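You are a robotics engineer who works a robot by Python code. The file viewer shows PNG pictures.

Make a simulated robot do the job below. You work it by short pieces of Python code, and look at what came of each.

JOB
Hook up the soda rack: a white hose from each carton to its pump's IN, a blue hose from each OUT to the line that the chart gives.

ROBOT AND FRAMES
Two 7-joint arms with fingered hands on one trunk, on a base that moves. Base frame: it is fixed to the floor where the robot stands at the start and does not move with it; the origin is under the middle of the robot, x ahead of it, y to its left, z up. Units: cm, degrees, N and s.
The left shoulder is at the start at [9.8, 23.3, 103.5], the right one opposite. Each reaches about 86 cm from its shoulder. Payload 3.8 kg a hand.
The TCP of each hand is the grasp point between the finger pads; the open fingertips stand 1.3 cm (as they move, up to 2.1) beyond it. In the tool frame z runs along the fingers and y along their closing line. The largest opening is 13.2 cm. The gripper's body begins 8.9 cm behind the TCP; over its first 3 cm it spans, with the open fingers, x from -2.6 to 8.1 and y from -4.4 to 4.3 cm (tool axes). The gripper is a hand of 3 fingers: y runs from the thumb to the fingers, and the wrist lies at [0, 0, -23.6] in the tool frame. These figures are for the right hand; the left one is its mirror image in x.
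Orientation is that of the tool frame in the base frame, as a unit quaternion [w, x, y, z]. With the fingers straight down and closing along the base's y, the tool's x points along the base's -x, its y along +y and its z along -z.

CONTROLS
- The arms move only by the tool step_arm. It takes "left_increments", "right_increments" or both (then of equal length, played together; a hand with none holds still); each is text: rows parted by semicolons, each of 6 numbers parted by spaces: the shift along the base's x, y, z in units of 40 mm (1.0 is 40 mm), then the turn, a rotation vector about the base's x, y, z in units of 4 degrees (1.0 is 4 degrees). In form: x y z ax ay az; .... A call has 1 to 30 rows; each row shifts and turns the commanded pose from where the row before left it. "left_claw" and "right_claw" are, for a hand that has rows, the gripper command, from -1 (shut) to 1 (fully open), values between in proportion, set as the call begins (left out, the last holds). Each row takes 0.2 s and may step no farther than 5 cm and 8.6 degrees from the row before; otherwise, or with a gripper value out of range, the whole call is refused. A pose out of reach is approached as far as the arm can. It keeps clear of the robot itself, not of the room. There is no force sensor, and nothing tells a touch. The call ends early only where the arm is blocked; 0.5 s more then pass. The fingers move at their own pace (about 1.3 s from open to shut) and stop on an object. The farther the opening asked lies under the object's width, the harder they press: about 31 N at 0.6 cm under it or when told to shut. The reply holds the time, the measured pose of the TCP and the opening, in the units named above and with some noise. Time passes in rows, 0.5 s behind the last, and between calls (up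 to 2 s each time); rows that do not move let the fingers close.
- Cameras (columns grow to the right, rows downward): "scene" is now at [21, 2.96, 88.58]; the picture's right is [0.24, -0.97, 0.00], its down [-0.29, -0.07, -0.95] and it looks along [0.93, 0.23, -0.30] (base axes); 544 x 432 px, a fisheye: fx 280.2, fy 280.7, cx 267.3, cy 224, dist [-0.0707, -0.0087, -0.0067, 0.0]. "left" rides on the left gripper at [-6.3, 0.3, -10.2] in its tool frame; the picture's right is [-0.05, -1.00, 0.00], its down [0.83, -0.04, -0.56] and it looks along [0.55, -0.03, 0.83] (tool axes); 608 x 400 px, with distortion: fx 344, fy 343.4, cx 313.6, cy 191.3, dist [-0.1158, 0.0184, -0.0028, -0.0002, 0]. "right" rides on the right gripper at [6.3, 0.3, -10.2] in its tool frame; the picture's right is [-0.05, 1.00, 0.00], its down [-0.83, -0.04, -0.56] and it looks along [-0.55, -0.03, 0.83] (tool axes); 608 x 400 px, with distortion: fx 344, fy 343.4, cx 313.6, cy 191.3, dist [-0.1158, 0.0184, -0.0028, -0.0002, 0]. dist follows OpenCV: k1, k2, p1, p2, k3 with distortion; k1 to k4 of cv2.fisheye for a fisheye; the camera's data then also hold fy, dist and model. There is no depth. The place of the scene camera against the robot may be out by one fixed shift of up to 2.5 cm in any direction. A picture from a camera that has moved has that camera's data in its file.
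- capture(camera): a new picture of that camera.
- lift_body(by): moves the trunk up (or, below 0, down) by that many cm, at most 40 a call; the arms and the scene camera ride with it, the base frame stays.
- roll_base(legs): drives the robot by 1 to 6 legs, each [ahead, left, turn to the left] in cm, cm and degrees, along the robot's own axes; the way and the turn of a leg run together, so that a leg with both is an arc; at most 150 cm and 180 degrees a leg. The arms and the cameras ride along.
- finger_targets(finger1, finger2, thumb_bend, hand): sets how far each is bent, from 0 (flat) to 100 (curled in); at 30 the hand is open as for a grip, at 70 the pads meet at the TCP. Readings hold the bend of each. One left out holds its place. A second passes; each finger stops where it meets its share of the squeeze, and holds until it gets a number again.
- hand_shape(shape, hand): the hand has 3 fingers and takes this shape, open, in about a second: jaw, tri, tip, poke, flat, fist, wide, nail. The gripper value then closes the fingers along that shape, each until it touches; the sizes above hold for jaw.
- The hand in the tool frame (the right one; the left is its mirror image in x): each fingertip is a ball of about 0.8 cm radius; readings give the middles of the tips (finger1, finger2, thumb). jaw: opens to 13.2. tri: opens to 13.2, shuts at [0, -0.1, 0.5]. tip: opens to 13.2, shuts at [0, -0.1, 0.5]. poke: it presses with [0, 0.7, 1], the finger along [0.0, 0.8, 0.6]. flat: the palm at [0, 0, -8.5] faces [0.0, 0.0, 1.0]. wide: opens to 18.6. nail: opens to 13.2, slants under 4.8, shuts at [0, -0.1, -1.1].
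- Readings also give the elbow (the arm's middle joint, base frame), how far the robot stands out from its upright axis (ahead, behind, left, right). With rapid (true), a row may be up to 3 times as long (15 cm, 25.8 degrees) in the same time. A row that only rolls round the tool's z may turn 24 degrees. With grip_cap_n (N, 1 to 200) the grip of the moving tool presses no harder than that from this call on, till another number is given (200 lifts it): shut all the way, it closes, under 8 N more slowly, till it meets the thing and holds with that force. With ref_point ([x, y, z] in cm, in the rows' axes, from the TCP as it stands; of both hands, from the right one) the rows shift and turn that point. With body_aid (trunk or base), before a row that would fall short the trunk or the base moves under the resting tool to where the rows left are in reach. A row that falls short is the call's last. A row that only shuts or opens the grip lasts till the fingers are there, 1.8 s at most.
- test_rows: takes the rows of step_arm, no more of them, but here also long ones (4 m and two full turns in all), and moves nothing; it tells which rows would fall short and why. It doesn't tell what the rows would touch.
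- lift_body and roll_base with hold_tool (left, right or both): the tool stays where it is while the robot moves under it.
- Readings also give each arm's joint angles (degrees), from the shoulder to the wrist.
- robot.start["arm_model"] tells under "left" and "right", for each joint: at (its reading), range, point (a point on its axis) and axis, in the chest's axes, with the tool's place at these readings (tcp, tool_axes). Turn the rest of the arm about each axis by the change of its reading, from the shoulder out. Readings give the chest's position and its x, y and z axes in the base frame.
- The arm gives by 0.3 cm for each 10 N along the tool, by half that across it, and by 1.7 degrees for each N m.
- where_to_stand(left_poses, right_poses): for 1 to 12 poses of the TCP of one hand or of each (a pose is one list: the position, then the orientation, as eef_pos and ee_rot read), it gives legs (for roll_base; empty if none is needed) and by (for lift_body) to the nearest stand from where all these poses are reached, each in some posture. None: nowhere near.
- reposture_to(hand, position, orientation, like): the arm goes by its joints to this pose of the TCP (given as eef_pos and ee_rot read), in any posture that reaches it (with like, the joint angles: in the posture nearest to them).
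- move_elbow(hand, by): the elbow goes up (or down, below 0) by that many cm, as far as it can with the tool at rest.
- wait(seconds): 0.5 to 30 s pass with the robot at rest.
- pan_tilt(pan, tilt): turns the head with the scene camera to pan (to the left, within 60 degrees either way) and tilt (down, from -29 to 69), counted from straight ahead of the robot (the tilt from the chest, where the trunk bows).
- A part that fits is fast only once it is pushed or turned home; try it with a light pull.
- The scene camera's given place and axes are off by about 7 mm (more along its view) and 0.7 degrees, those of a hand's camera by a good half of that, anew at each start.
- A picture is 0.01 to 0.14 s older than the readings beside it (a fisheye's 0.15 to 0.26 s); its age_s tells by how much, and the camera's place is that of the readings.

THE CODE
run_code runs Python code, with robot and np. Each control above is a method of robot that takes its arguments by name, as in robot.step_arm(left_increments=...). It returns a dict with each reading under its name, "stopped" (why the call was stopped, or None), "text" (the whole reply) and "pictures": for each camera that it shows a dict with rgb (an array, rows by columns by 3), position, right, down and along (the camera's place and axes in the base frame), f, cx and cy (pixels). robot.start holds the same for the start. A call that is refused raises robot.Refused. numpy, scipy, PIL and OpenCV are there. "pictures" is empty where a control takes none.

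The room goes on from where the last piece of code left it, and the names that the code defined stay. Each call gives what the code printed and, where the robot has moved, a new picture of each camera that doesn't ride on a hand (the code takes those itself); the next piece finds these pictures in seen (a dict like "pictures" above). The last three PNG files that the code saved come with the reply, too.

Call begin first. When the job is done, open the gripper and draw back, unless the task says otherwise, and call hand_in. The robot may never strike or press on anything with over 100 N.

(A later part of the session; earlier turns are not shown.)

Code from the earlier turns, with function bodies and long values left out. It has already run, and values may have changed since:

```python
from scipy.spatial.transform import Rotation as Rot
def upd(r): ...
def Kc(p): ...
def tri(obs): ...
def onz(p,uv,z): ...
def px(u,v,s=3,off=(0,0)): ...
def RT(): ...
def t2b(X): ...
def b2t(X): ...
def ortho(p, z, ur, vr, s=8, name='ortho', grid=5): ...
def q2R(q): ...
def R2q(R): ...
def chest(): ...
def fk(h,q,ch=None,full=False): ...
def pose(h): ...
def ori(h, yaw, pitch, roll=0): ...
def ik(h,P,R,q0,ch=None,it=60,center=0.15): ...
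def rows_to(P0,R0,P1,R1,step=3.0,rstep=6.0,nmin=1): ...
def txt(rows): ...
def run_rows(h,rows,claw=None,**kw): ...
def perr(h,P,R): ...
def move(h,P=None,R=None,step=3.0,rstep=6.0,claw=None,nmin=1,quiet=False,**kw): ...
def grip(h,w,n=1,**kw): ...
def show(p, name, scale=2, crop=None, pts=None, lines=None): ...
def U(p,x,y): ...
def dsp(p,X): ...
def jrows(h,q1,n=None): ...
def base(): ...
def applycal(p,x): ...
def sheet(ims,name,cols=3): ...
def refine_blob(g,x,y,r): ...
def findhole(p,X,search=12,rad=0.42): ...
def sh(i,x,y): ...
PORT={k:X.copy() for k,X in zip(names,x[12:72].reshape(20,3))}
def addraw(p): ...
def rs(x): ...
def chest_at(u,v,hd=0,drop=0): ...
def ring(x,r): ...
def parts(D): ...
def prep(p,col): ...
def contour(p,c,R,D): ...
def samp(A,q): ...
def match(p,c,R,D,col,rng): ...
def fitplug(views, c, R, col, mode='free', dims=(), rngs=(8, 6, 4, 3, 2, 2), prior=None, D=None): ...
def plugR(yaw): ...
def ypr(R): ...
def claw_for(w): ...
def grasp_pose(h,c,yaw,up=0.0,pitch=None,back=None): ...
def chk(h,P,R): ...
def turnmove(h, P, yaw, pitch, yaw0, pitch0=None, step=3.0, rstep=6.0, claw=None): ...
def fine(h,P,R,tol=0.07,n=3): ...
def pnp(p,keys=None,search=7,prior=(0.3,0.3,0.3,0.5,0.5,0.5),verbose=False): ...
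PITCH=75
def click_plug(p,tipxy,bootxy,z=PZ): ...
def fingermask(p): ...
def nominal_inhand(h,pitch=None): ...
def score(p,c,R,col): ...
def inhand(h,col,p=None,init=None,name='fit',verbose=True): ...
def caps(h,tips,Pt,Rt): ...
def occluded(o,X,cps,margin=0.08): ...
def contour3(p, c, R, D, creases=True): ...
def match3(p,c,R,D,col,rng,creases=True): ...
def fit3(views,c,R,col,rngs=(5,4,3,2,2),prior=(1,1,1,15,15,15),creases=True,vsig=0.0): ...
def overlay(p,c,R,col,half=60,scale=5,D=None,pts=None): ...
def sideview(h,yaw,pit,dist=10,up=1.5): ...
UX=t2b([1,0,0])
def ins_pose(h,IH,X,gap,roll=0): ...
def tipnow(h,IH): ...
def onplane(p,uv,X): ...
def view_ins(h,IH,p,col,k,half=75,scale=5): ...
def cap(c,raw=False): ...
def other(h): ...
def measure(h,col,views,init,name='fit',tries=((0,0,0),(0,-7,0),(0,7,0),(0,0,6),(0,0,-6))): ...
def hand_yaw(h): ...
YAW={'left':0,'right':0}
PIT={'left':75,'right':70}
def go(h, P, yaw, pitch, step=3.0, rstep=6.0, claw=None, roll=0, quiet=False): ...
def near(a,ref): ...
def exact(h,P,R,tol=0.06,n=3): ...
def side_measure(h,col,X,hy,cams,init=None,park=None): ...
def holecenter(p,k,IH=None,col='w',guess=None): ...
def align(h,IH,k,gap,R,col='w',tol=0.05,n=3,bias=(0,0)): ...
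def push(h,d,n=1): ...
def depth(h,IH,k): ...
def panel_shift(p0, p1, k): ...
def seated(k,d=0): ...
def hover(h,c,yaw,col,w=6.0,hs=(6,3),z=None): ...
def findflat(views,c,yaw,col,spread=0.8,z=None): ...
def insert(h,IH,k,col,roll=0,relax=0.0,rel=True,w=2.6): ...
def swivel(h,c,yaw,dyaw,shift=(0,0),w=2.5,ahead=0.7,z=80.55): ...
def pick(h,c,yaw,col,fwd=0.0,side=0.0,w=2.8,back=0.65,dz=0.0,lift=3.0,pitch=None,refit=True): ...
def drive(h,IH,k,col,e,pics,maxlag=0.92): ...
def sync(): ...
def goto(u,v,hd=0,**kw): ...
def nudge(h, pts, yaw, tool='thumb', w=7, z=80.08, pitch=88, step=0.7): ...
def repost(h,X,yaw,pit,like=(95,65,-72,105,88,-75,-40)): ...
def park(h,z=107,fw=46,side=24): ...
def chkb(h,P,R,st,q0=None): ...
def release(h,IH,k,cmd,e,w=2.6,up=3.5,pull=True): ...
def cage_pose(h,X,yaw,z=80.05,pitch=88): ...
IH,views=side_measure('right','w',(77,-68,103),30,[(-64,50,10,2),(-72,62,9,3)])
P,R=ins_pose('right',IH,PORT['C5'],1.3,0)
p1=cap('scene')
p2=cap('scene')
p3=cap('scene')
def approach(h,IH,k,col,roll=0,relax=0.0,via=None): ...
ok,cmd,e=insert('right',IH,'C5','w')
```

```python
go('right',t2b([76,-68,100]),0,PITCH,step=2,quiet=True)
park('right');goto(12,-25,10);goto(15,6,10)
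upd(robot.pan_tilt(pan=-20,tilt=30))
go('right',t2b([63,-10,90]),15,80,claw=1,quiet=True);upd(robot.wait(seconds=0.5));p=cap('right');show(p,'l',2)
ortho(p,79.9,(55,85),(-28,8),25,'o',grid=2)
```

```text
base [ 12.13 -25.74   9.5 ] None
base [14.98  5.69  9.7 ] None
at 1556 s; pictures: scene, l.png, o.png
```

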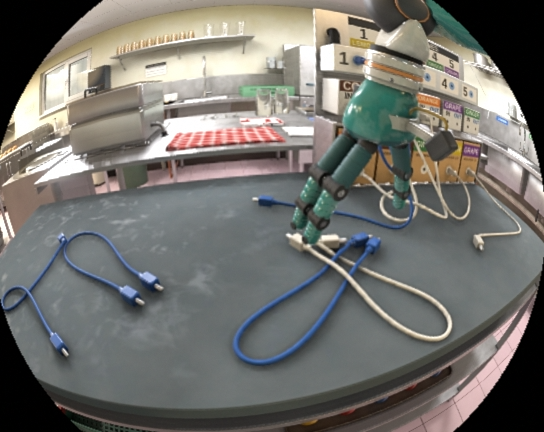

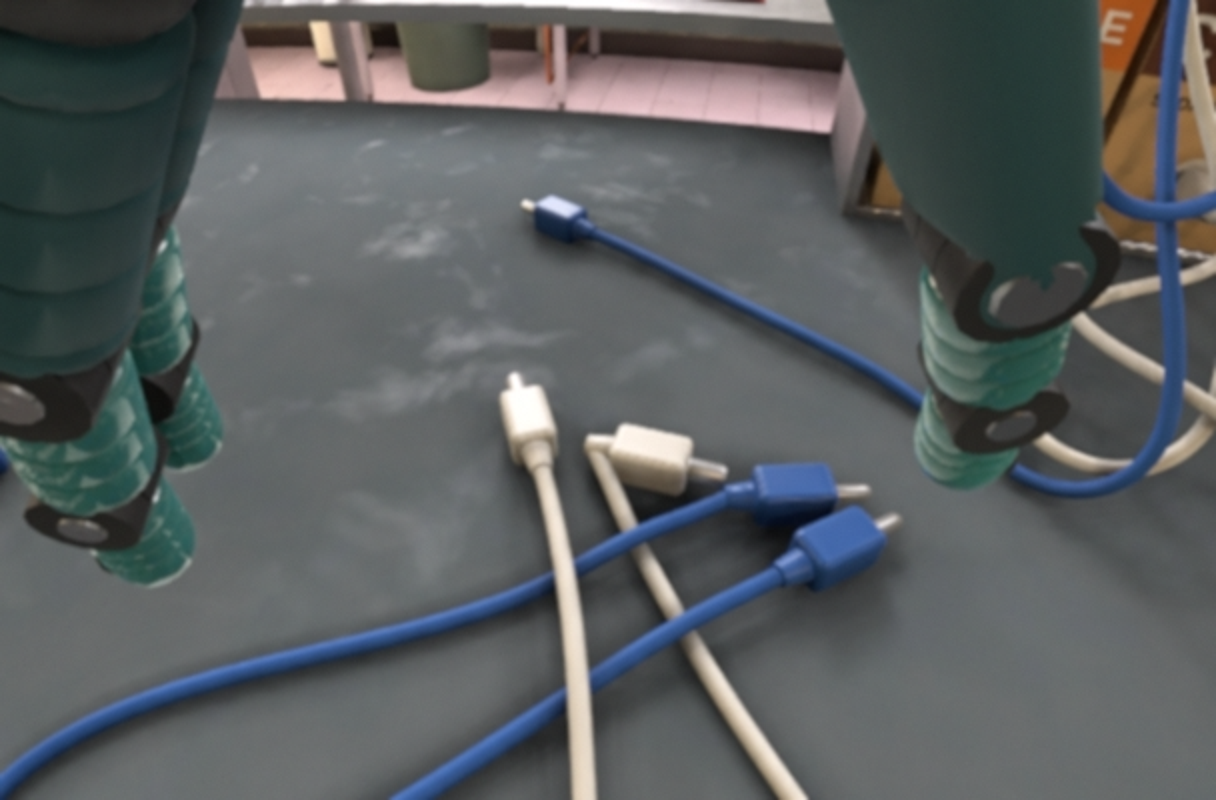

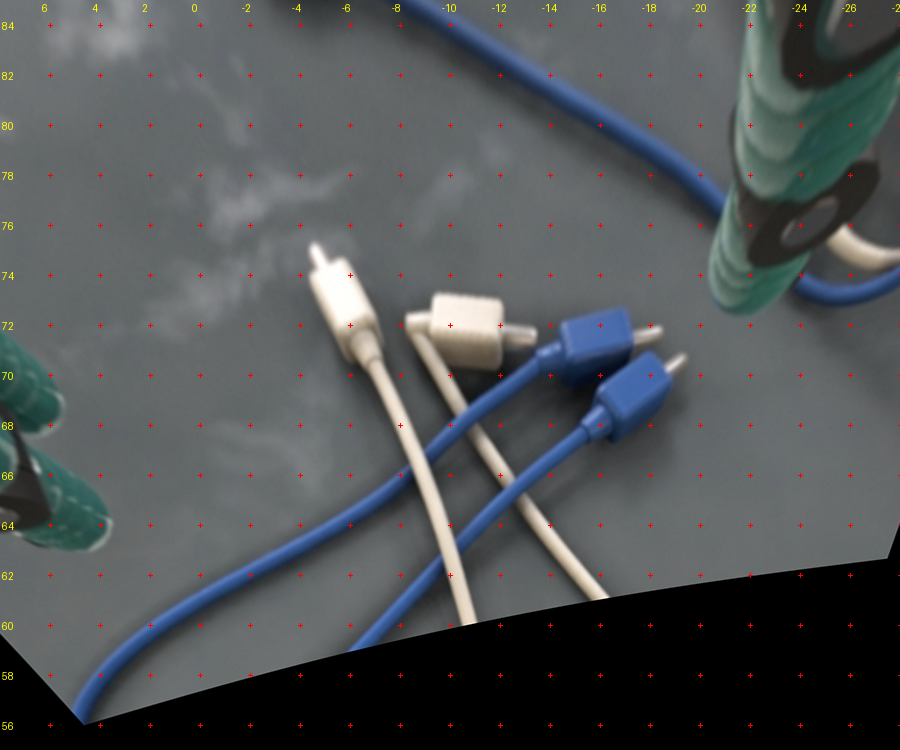

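```python
c,yaw=click_plug(p,(514,374),(540,470))
c,Rp,yaw=hover('right',c,yaw,'w');print(b2t(c),yaw)
vs=pick('right',c,yaw,'w',fwd=2.0,w=2.4)
```

```text
click [72.58 -5.83 80.  ] 26.4 len 5.28
  view [72.55 -5.83 80.  ] [28.06  0.02  4.82] sc 0.82
  view [72.46 -5.8  80.  ] [27.4   0.13  0.52] sc 0.78
q [73.6, 57.4, -76.2, 92.1, 73.5, -63.1, -52.6]
[72.51 -5.81 80.  ] 27.732636824378865
  view [72.64 -5.83 80.08] [26.51  0.16  0.5 ] sc 0.85
  correction (fwd,left,up) [ 0.06 -0.14 -0.09] yaw -1.2
closed [[1.19, 1.11, 0.41], [-1.22, 1.38, 0.42], [-0.12, -1.1, 0.28]] 1.22
at 1566 s; pictures: scene, fit.png, pick.png
```

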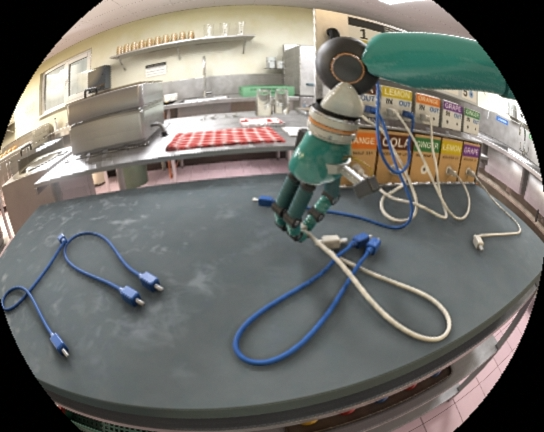

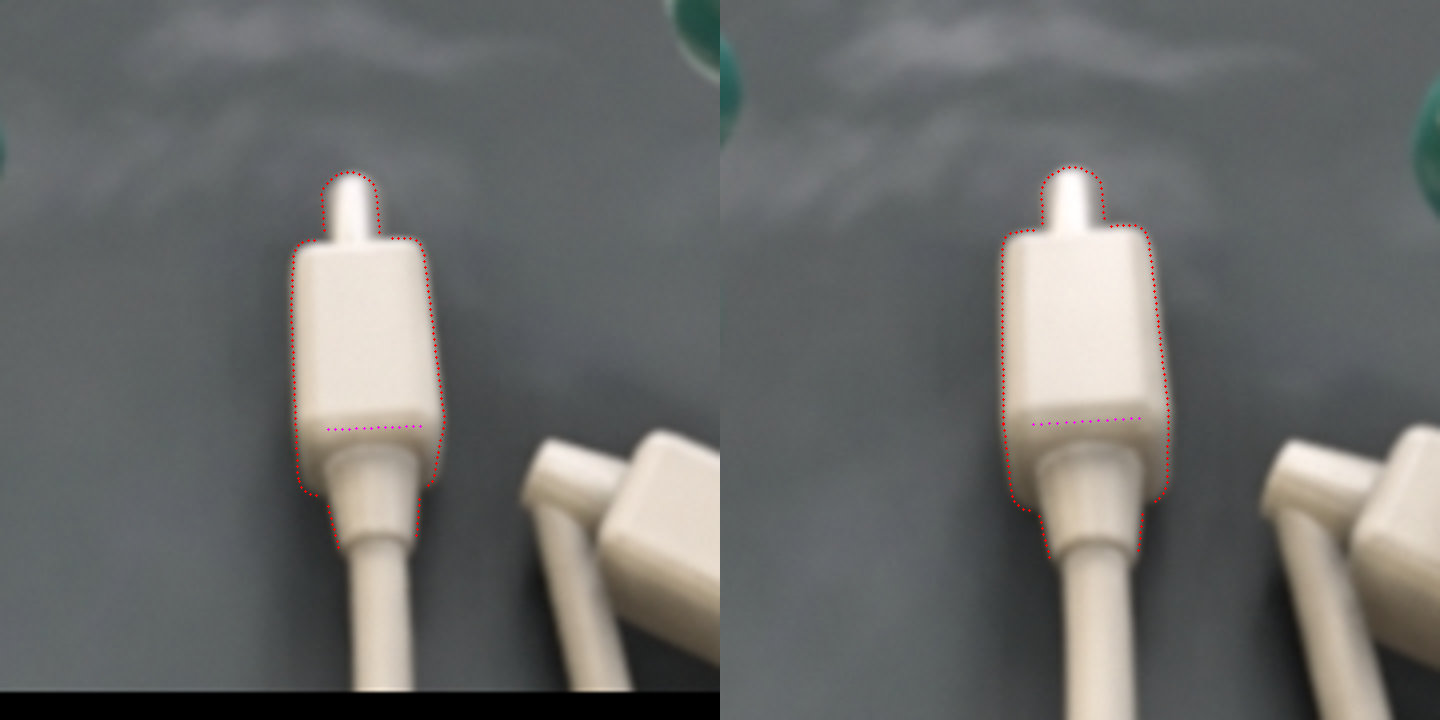

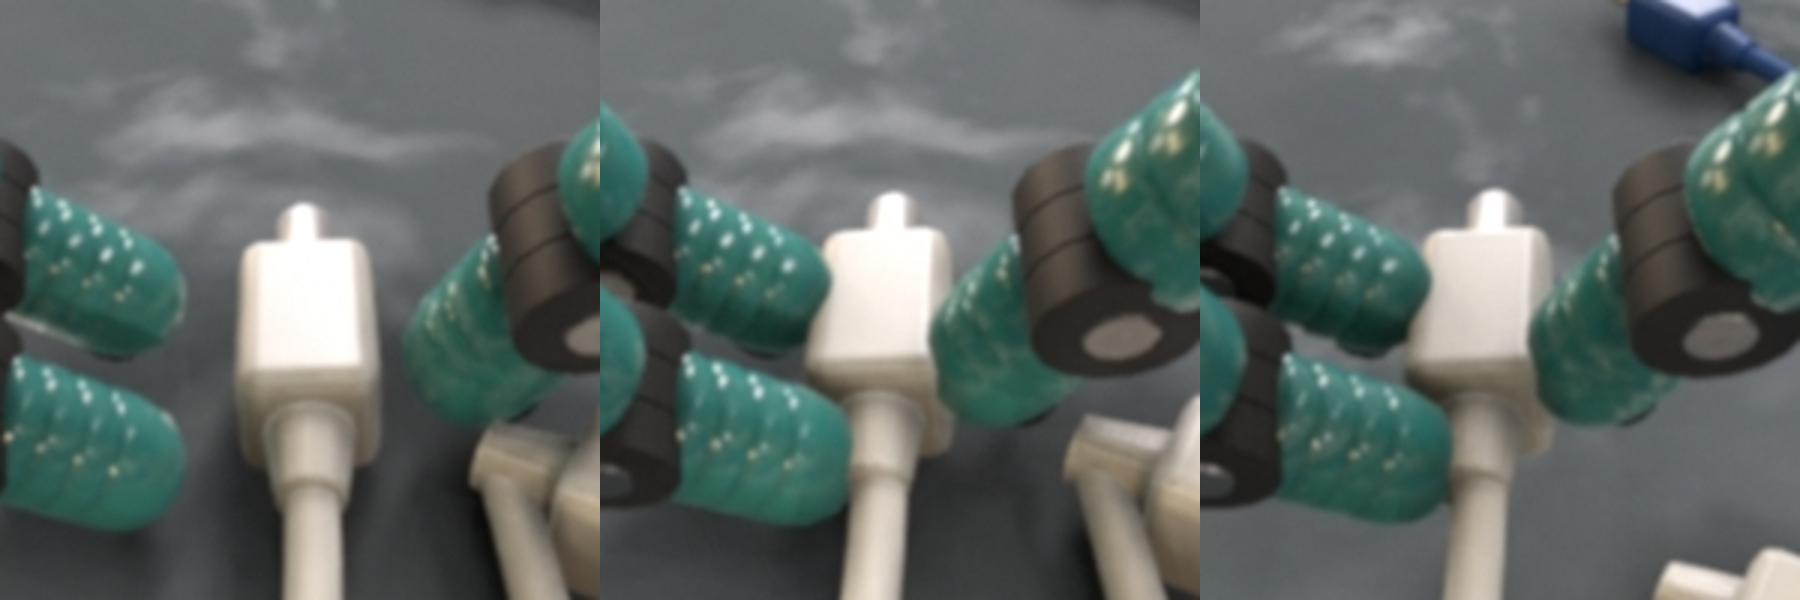

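```python
ps=[]
for X,y,pt in [((69,-12,95),25,68),((66,-20,108),20,55),((64,-26,119),15,45),((63,-27,125),12,40),((63,-27,130),10,37)]:
    go('right',t2b(X),y,pt,step=0.9,quiet=True);upd(robot.wait(seconds=0.5));ps.append(cap('scene'))
sheet([show(q,None,3,(210,160,520,390)) for q in ps[1:]],'s',2)
```

```text
at 1583 s; pictures: scene, s.png
```

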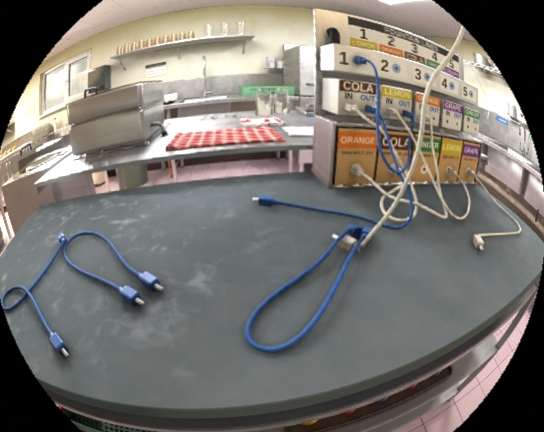

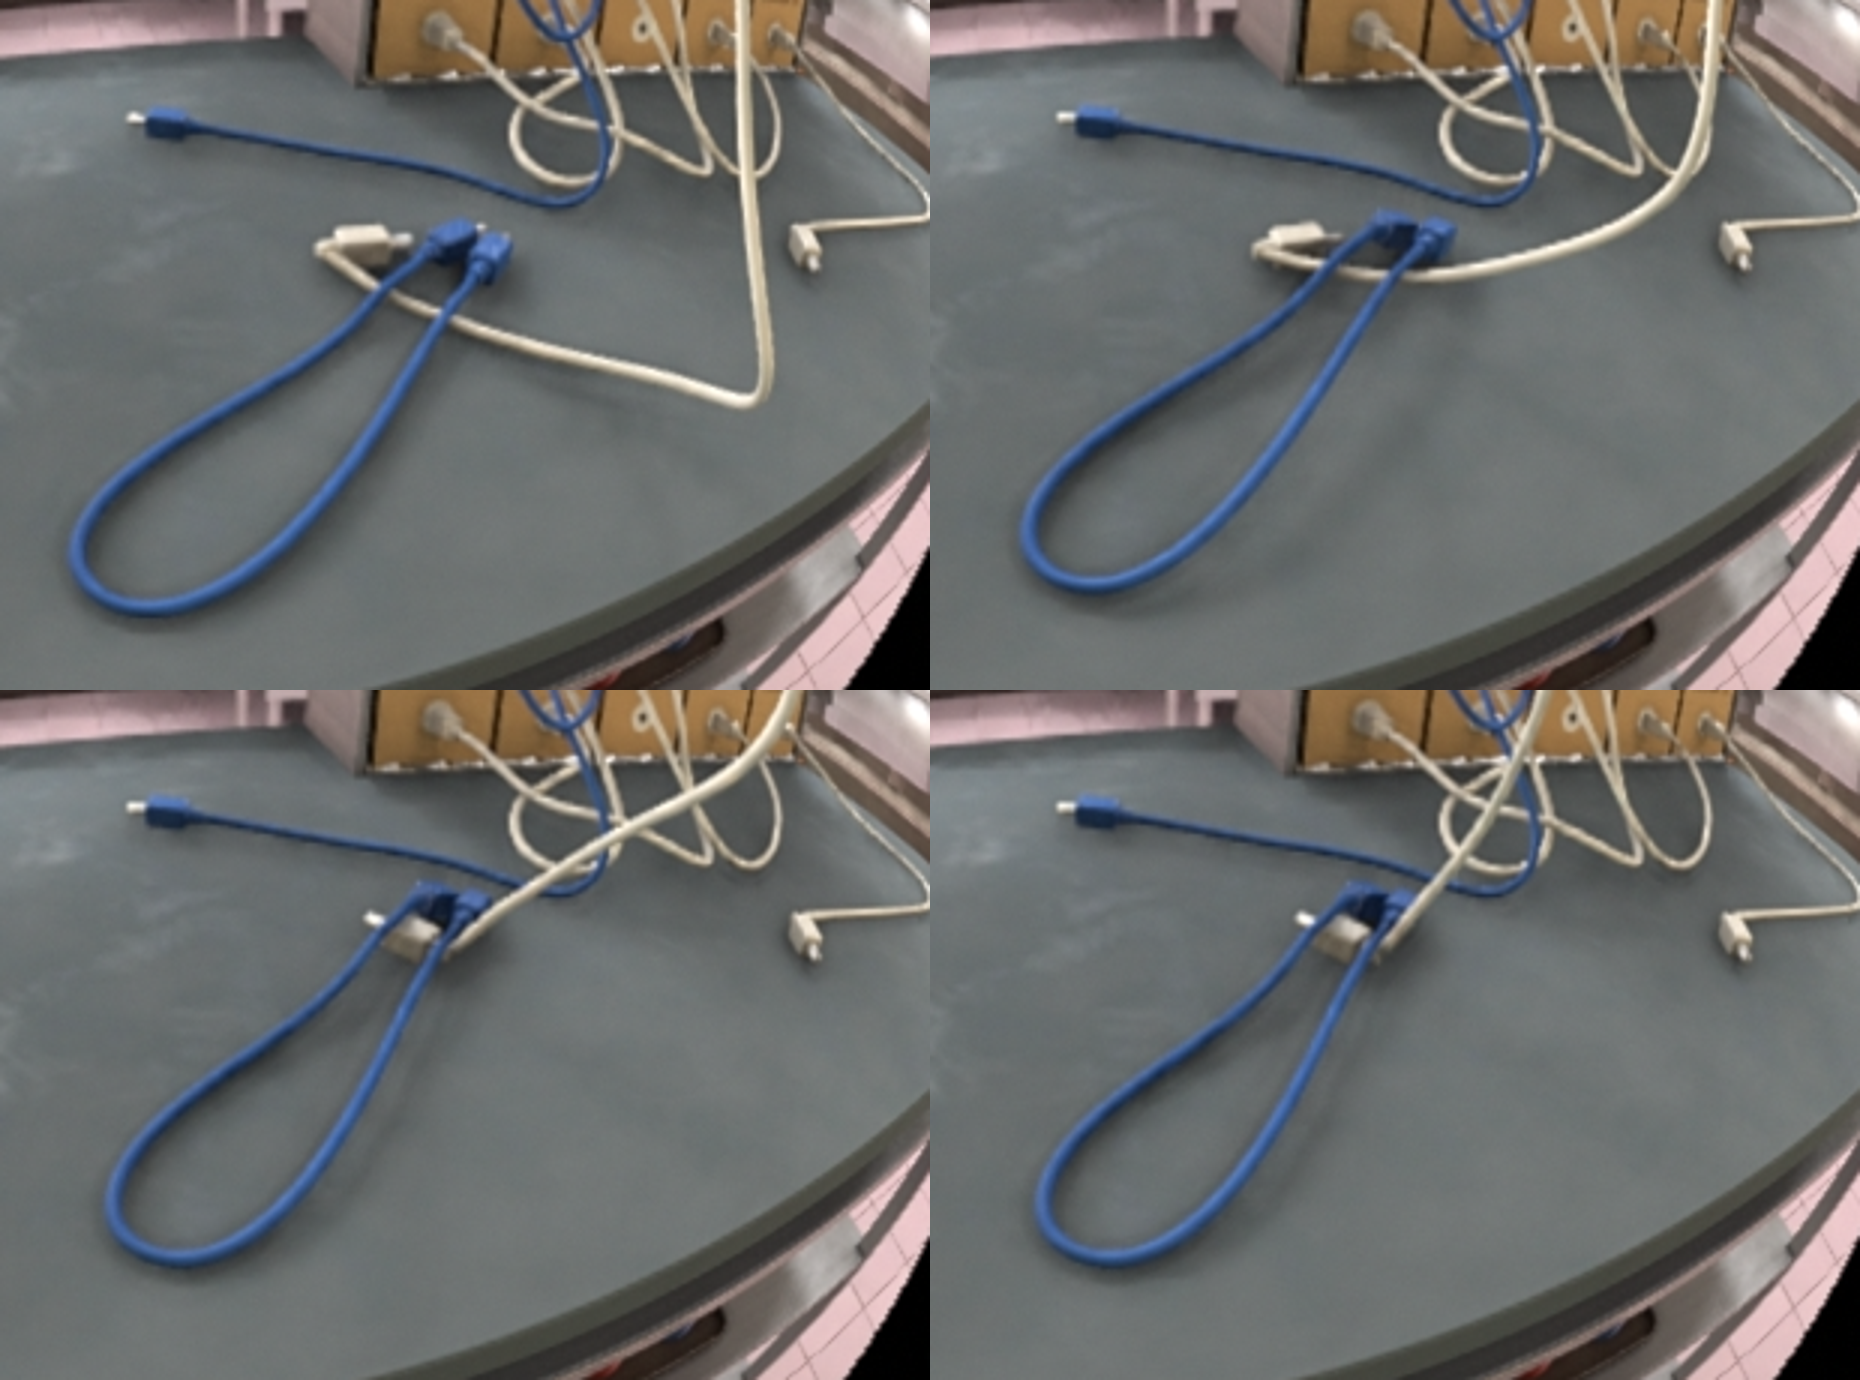

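```python
ps=[]
for X,y,pt in [((63,-27,133),10,35),((63,-27,136),10,34),((62,-26,139),10,33),((61,-25,141),10,33)]:
    go('right',t2b(X),y,pt,step=0.6,quiet=True);upd(robot.wait(seconds=0.7));ps.append(cap('scene'))
sheet([show(q,None,3,(210,160,520,390)) for q in ps],'s',2)
```

```text
at 1594 s; pictures: scene, s.png
```

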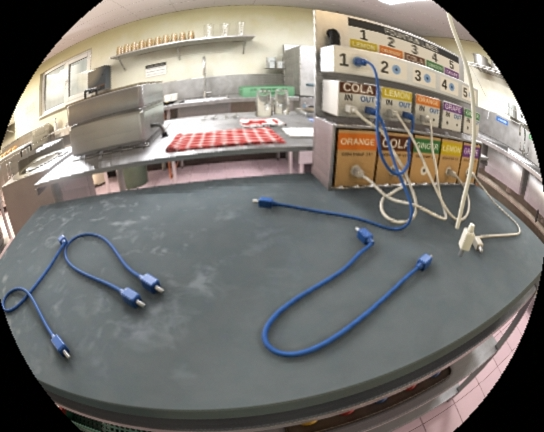

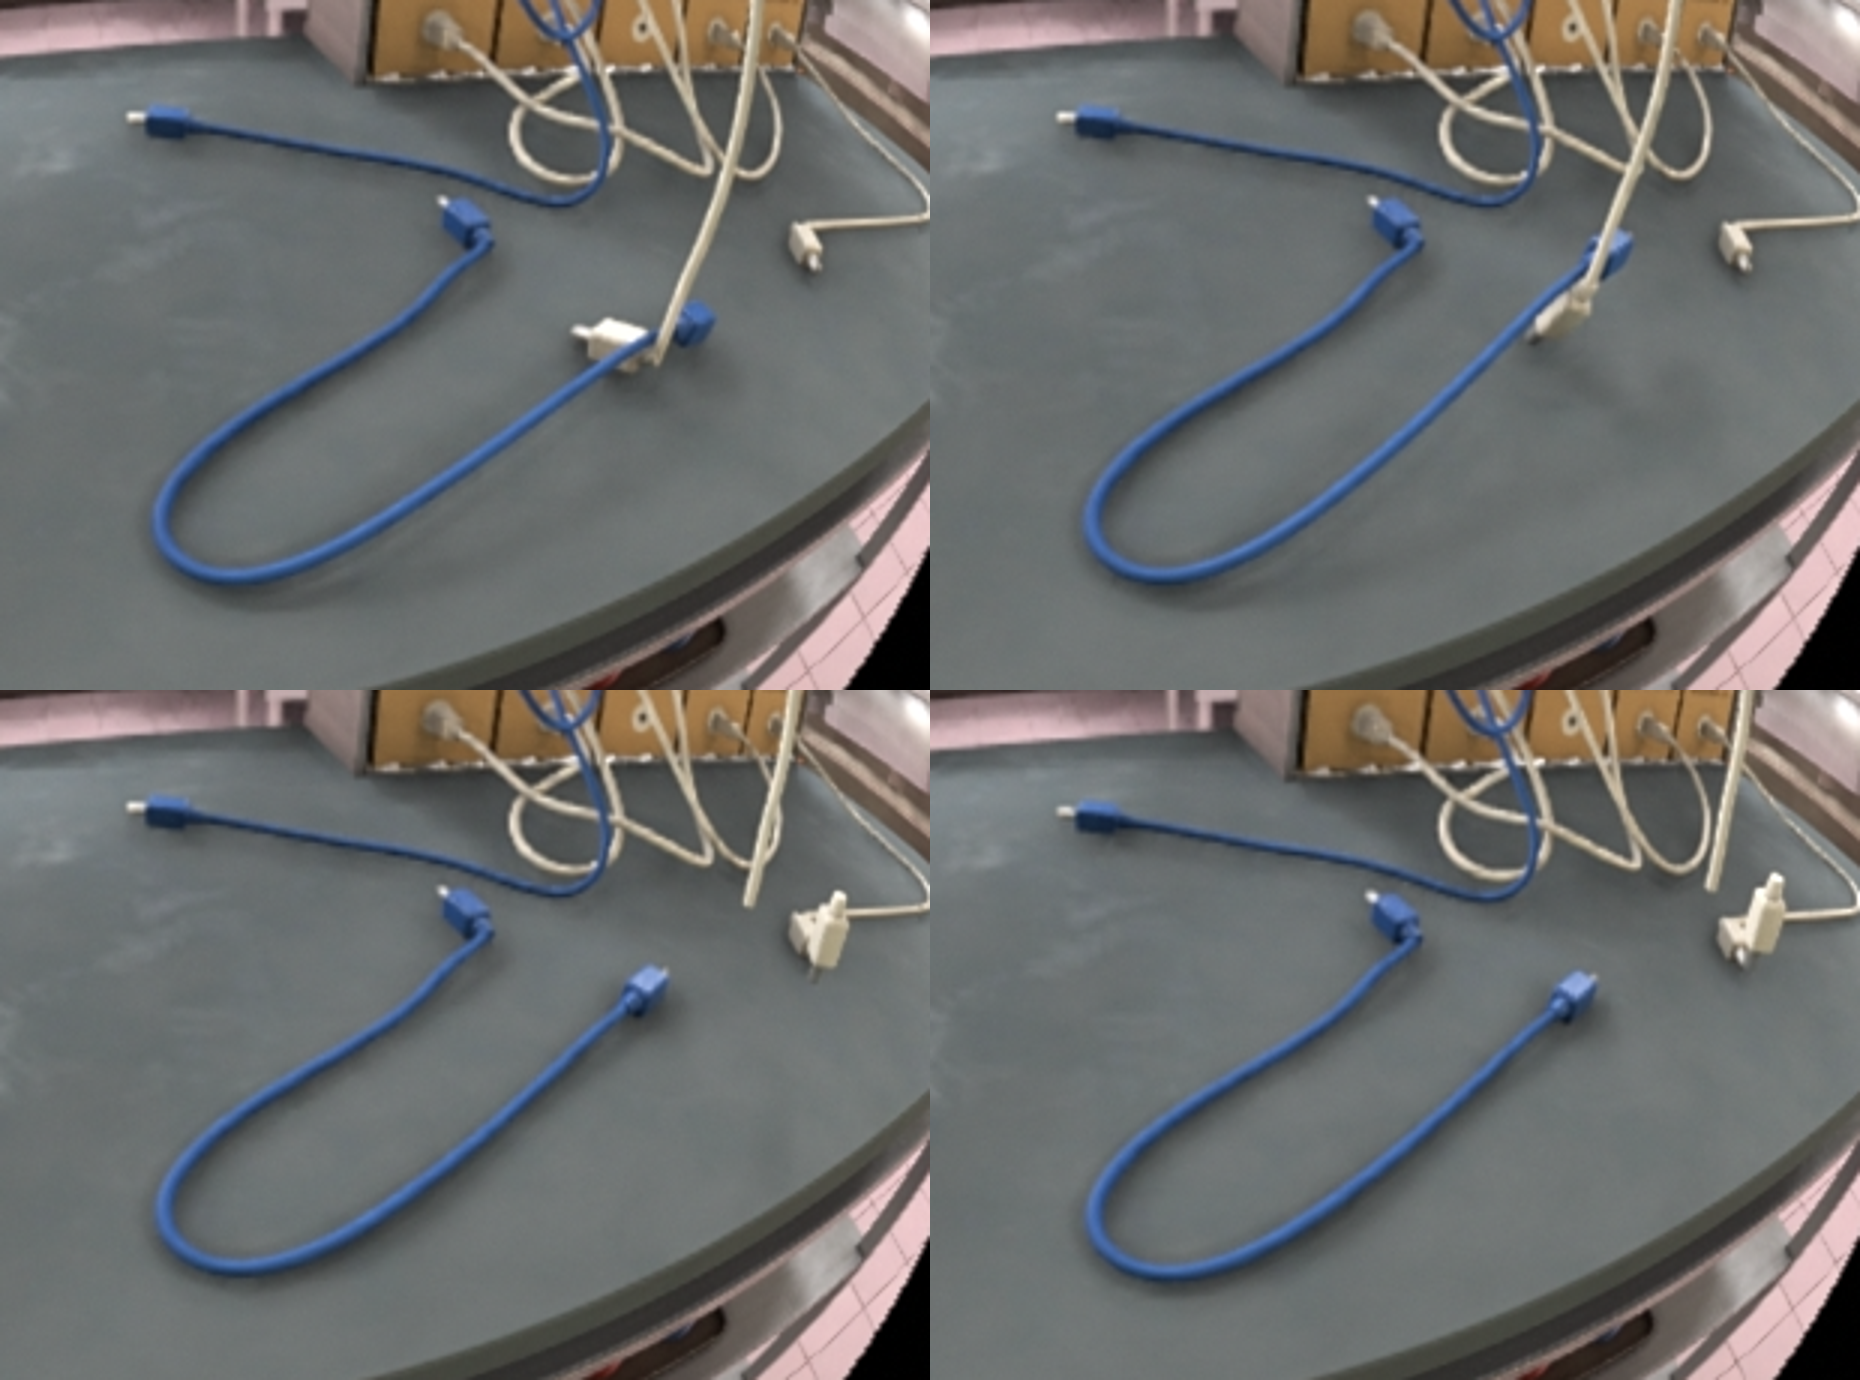

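```python
goto(12,-22,5,hold_tool='right');upd(robot.wait(seconds=4))
print(b2t(pose('right')[0]))
upd(robot.pan_tilt(pan=-20,tilt=28));p=cap('scene');ortho(p,79.8,(47,95),(-80,10),14,'o')
```

```text
base [ 11.93 -21.9    5.1 ] None
[ 61.   -24.95 141.02]
at 1609 s; pictures: scene, o.png
```

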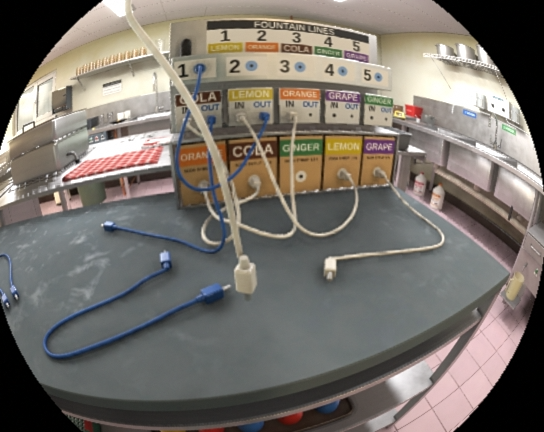

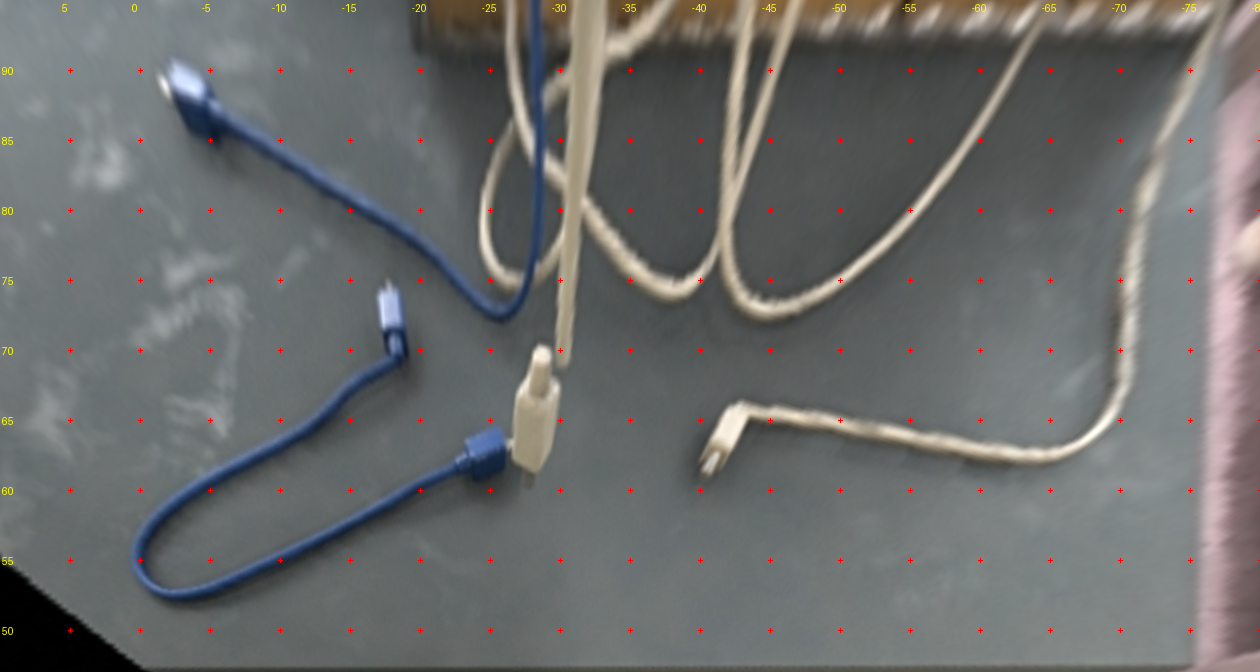

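```python
ps=[]
for X,y,pt in [((61,-27,135),10,33),((66,-33,129),10,35),((73,-42,121),12,42),((78,-50,112),20,54)]:
    go('right',t2b(X),y,pt,step=0.7,quiet=True);ps.append(cap('scene'))
sheet([show(q,None,2.2,(80,60,500,380)) for q in ps],'s',2)
```

```text
at 1626 s; pictures: scene, s.png
```

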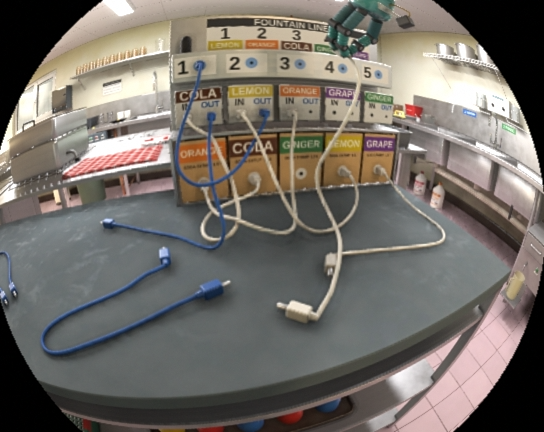

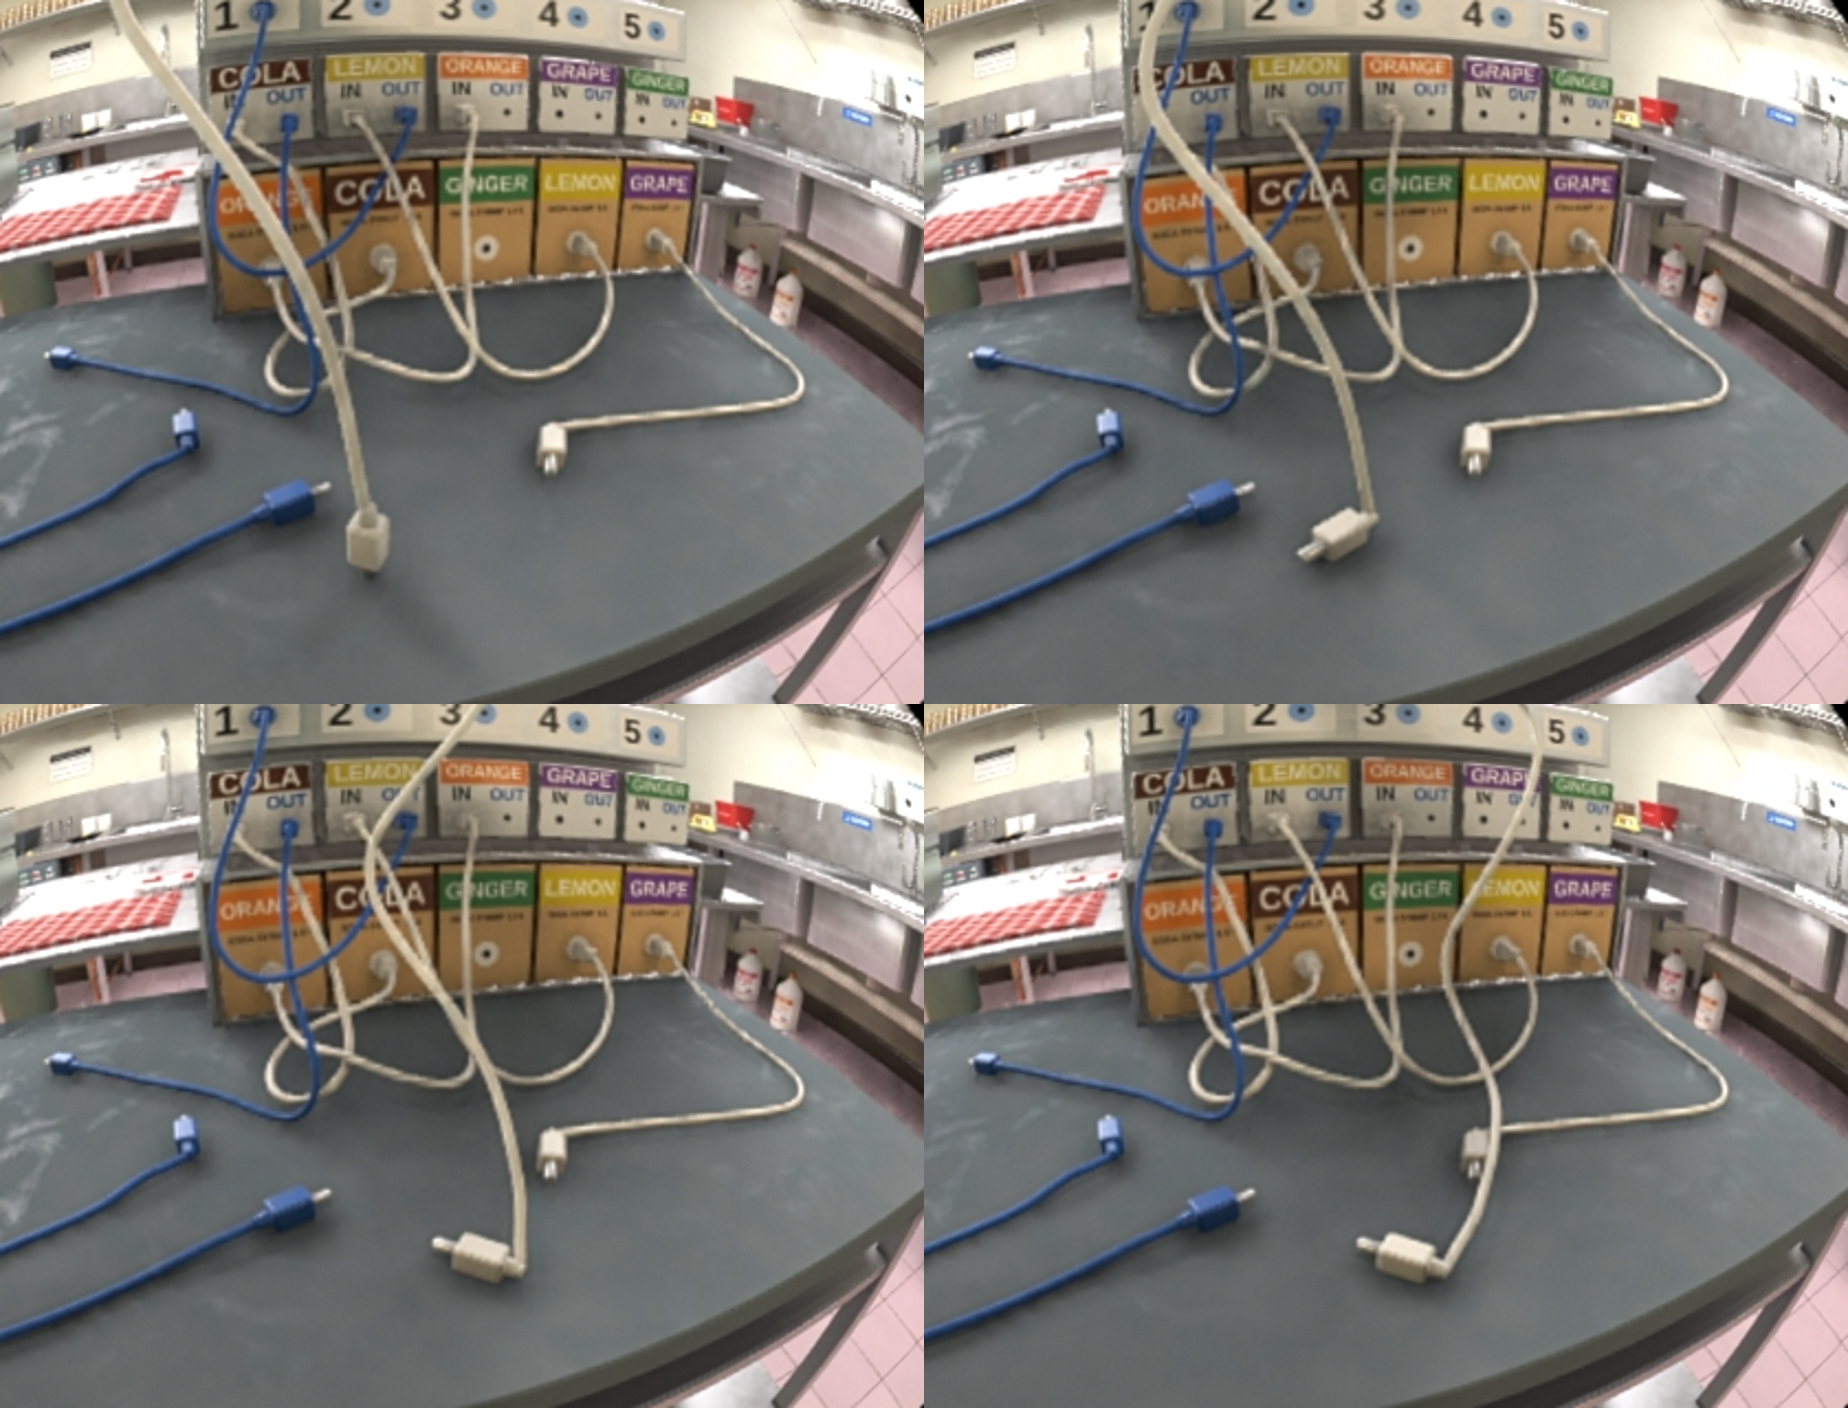

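```python
goto(19.3,-43,22,hold_tool='right');assert abs(base()[2]-22)<2
IH,views=side_measure('right','w',(77,-52,106),30,[(-64,50,10,2),(-72,62,9,3)])
park('left')
P,R=ins_pose('right',IH,PORT['C3'],1.3,25);print(b2t(P),'wrist',b2t(P-23.6*R[:,2]),chk('right',P,R),chk('right',P+3.3*UX,R))
```

```text
base [ 19.27 -42.84  21.9 ] None
  sc 0.85 c [-0.84  0.1   1.03] tip [-3.61 -0.18  1.29] ypr [-5.76 -9.53 -7.35] off 0.07
  sc 0.85 c [-0.84  0.1   1.03] tip [-3.61 -0.17  1.28] ypr [-5.73 -9.83 -7.5 ] off 0.08
  sc 0.84 c [-0.84  0.1   1.03] tip [-3.61 -0.18  1.28] ypr [-5.8  -9.8  -7.38] off 0.08
[ 88.3  -48.54  84.64] wrist [ 86.08 -58.84 105.75] (array([ 65.,  55., -56.,  58.,  98., -63., -65.]), 0.0, 52) (array([ 70.,  48., -54.,  40.,  99., -67., -75.]), 0.0, 38)
at 1646 s; pictures: scene, fit.png
```

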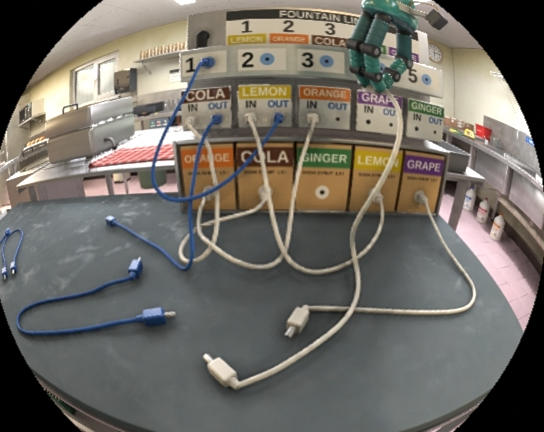

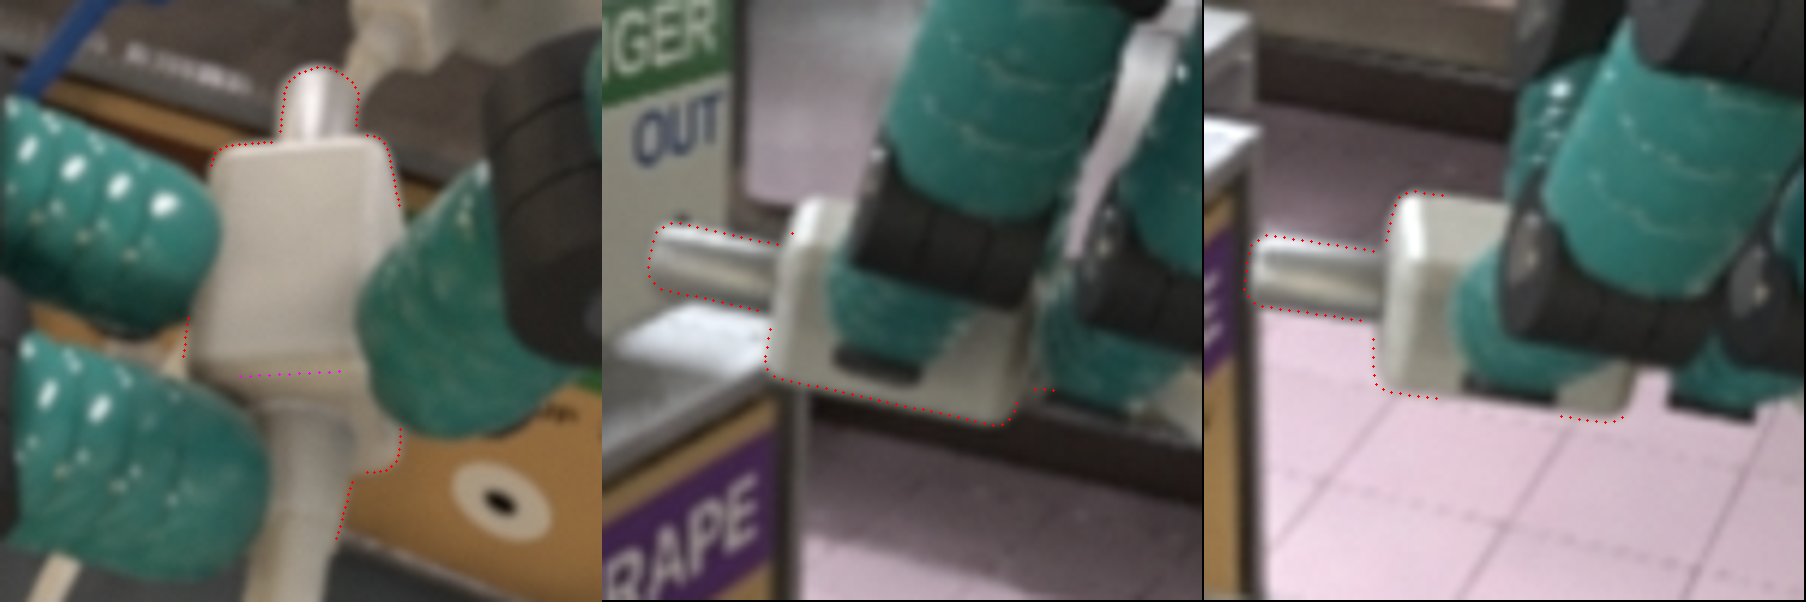

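```python
goto(19.3,-38,22,hold_tool='right')
P,R=ins_pose('right',IH,PORT['C3'],1.3,25)
ax=Rot.from_rotvec(UX*np.radians(25)).as_matrix()@t2b([0,-1,0]);R=Rot.from_rotvec(ax*np.radians(3)).as_matrix()@R
print('wrist',b2t(P-23.6*R[:,2]),chk('right',P+3.3*UX,R))
move('right',t2b([83,-55,101]),R,step=1.0,rstep=4,quiet=True);p1=cap('scene')
move('right',t2b([85,-52,92]),R,step=1.0,quiet=True);p2=cap('scene')
move('right',t2b([85,-48.6,86]),R,step=0.8);p3=cap('scene');YAW['right']=0
sheet([show(q,None,1.8,(140,70,500,420)) for q in (p1,p2,p3)],'s',3);show(cap('right'),'l',1.6)
```

```text
base [ 19.43 -37.86  21.6 ] None
wrist [ 84.85 -58.78 105.62] (array([ 64.,  56., -54.,  50., 101., -63., -74.]), 0.0, 48)
right at [ 85.05 -48.73  85.99] err [ 0.05 -0.13 -0.01] [-0.14  0.12 -0.  ] q [61.1, 70.1, -61.0, 77.7, 101.8, -54.5, -58.8] w 1.18
at 1655 s; pictures: scene, s.png, l.png
```

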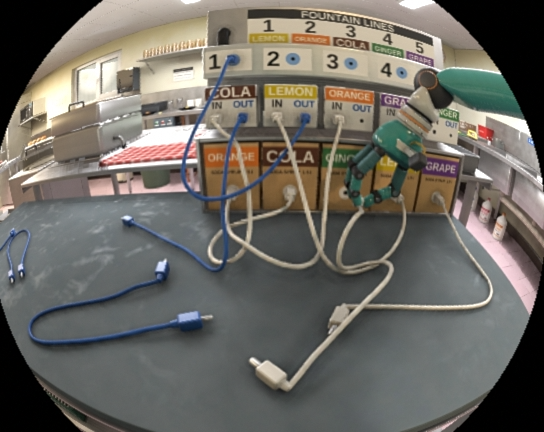

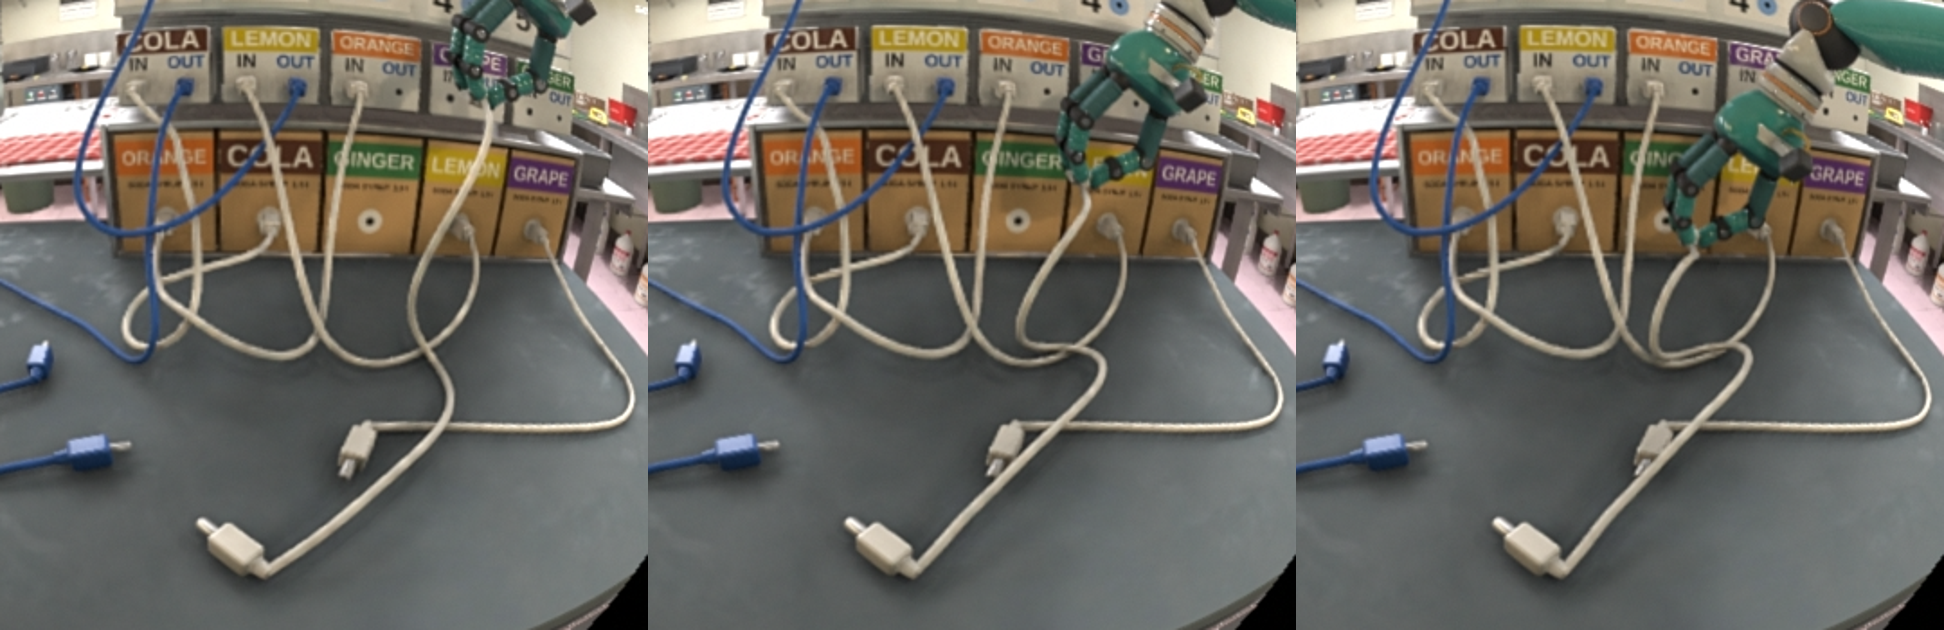

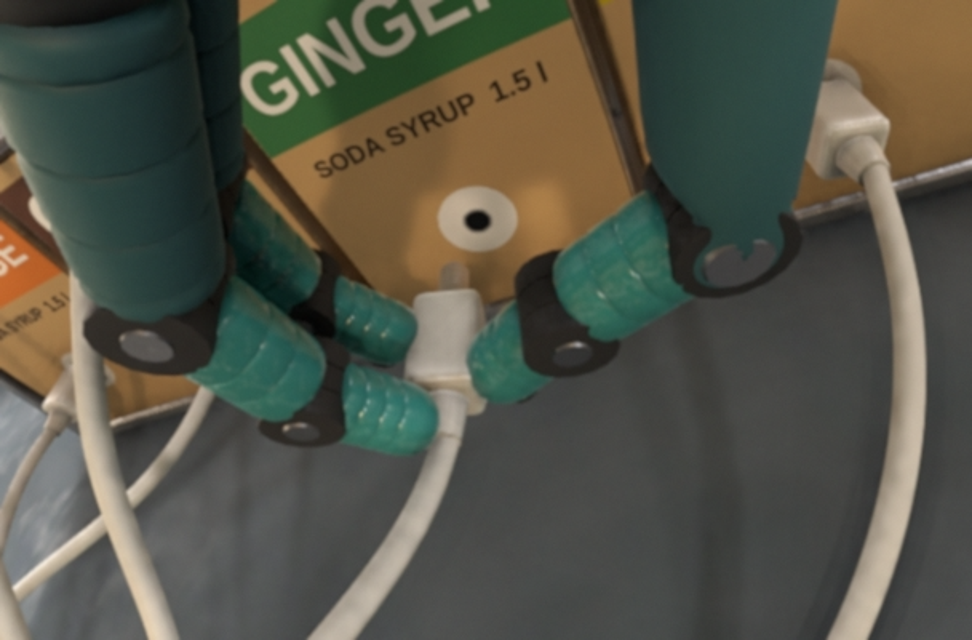

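```python
ok,cmd,e=insert('right',IH,'C3','w',roll=25,relax=2.5,w=2.5);print(ok,cmd,e)
```

```text
gap 1.27  dv -0.06 dz 0.19 | hole off [-0.04 -0.11] r 0.45 con 106 n 39
  gap 1.32  dv -0.10 dz 0.03 | hole off [ 0.14 -0.12] r 0.45 con 109 n 45
  gap 0.59  dv 0.08 dz -0.11 | hole off [-0.05 -0.11] r 0.45 con 98 n 33
  gap 0.50  dv 0.04 dz 0.02 | hole off [-0.01 -0.02] r 0.45 con 97 n 27
  cmd 0.10 [ 0.08  0.07 -0.02]
  cmd 0.50 [ 0.37  0.12 -0.11]
  cmd 0.80 [ 0.49 -0.02 -0.1 ]
  cmd 1.10 [ 0.72 -0.01 -0.07]
  cmd 1.40 [ 0.72  0.05 -0.11]
  cmd 1.70 [ 0.78  0.05 -0.13]
  cmd 1.92 [ 0.95 -0.02 -0.07]
  cmd 2.09 [ 1.03  0.02 -0.11]
True 2.0852095509728557 [ 1.03  0.02 -0.11]
at 1663 s; pictures: scene, ins.png
```

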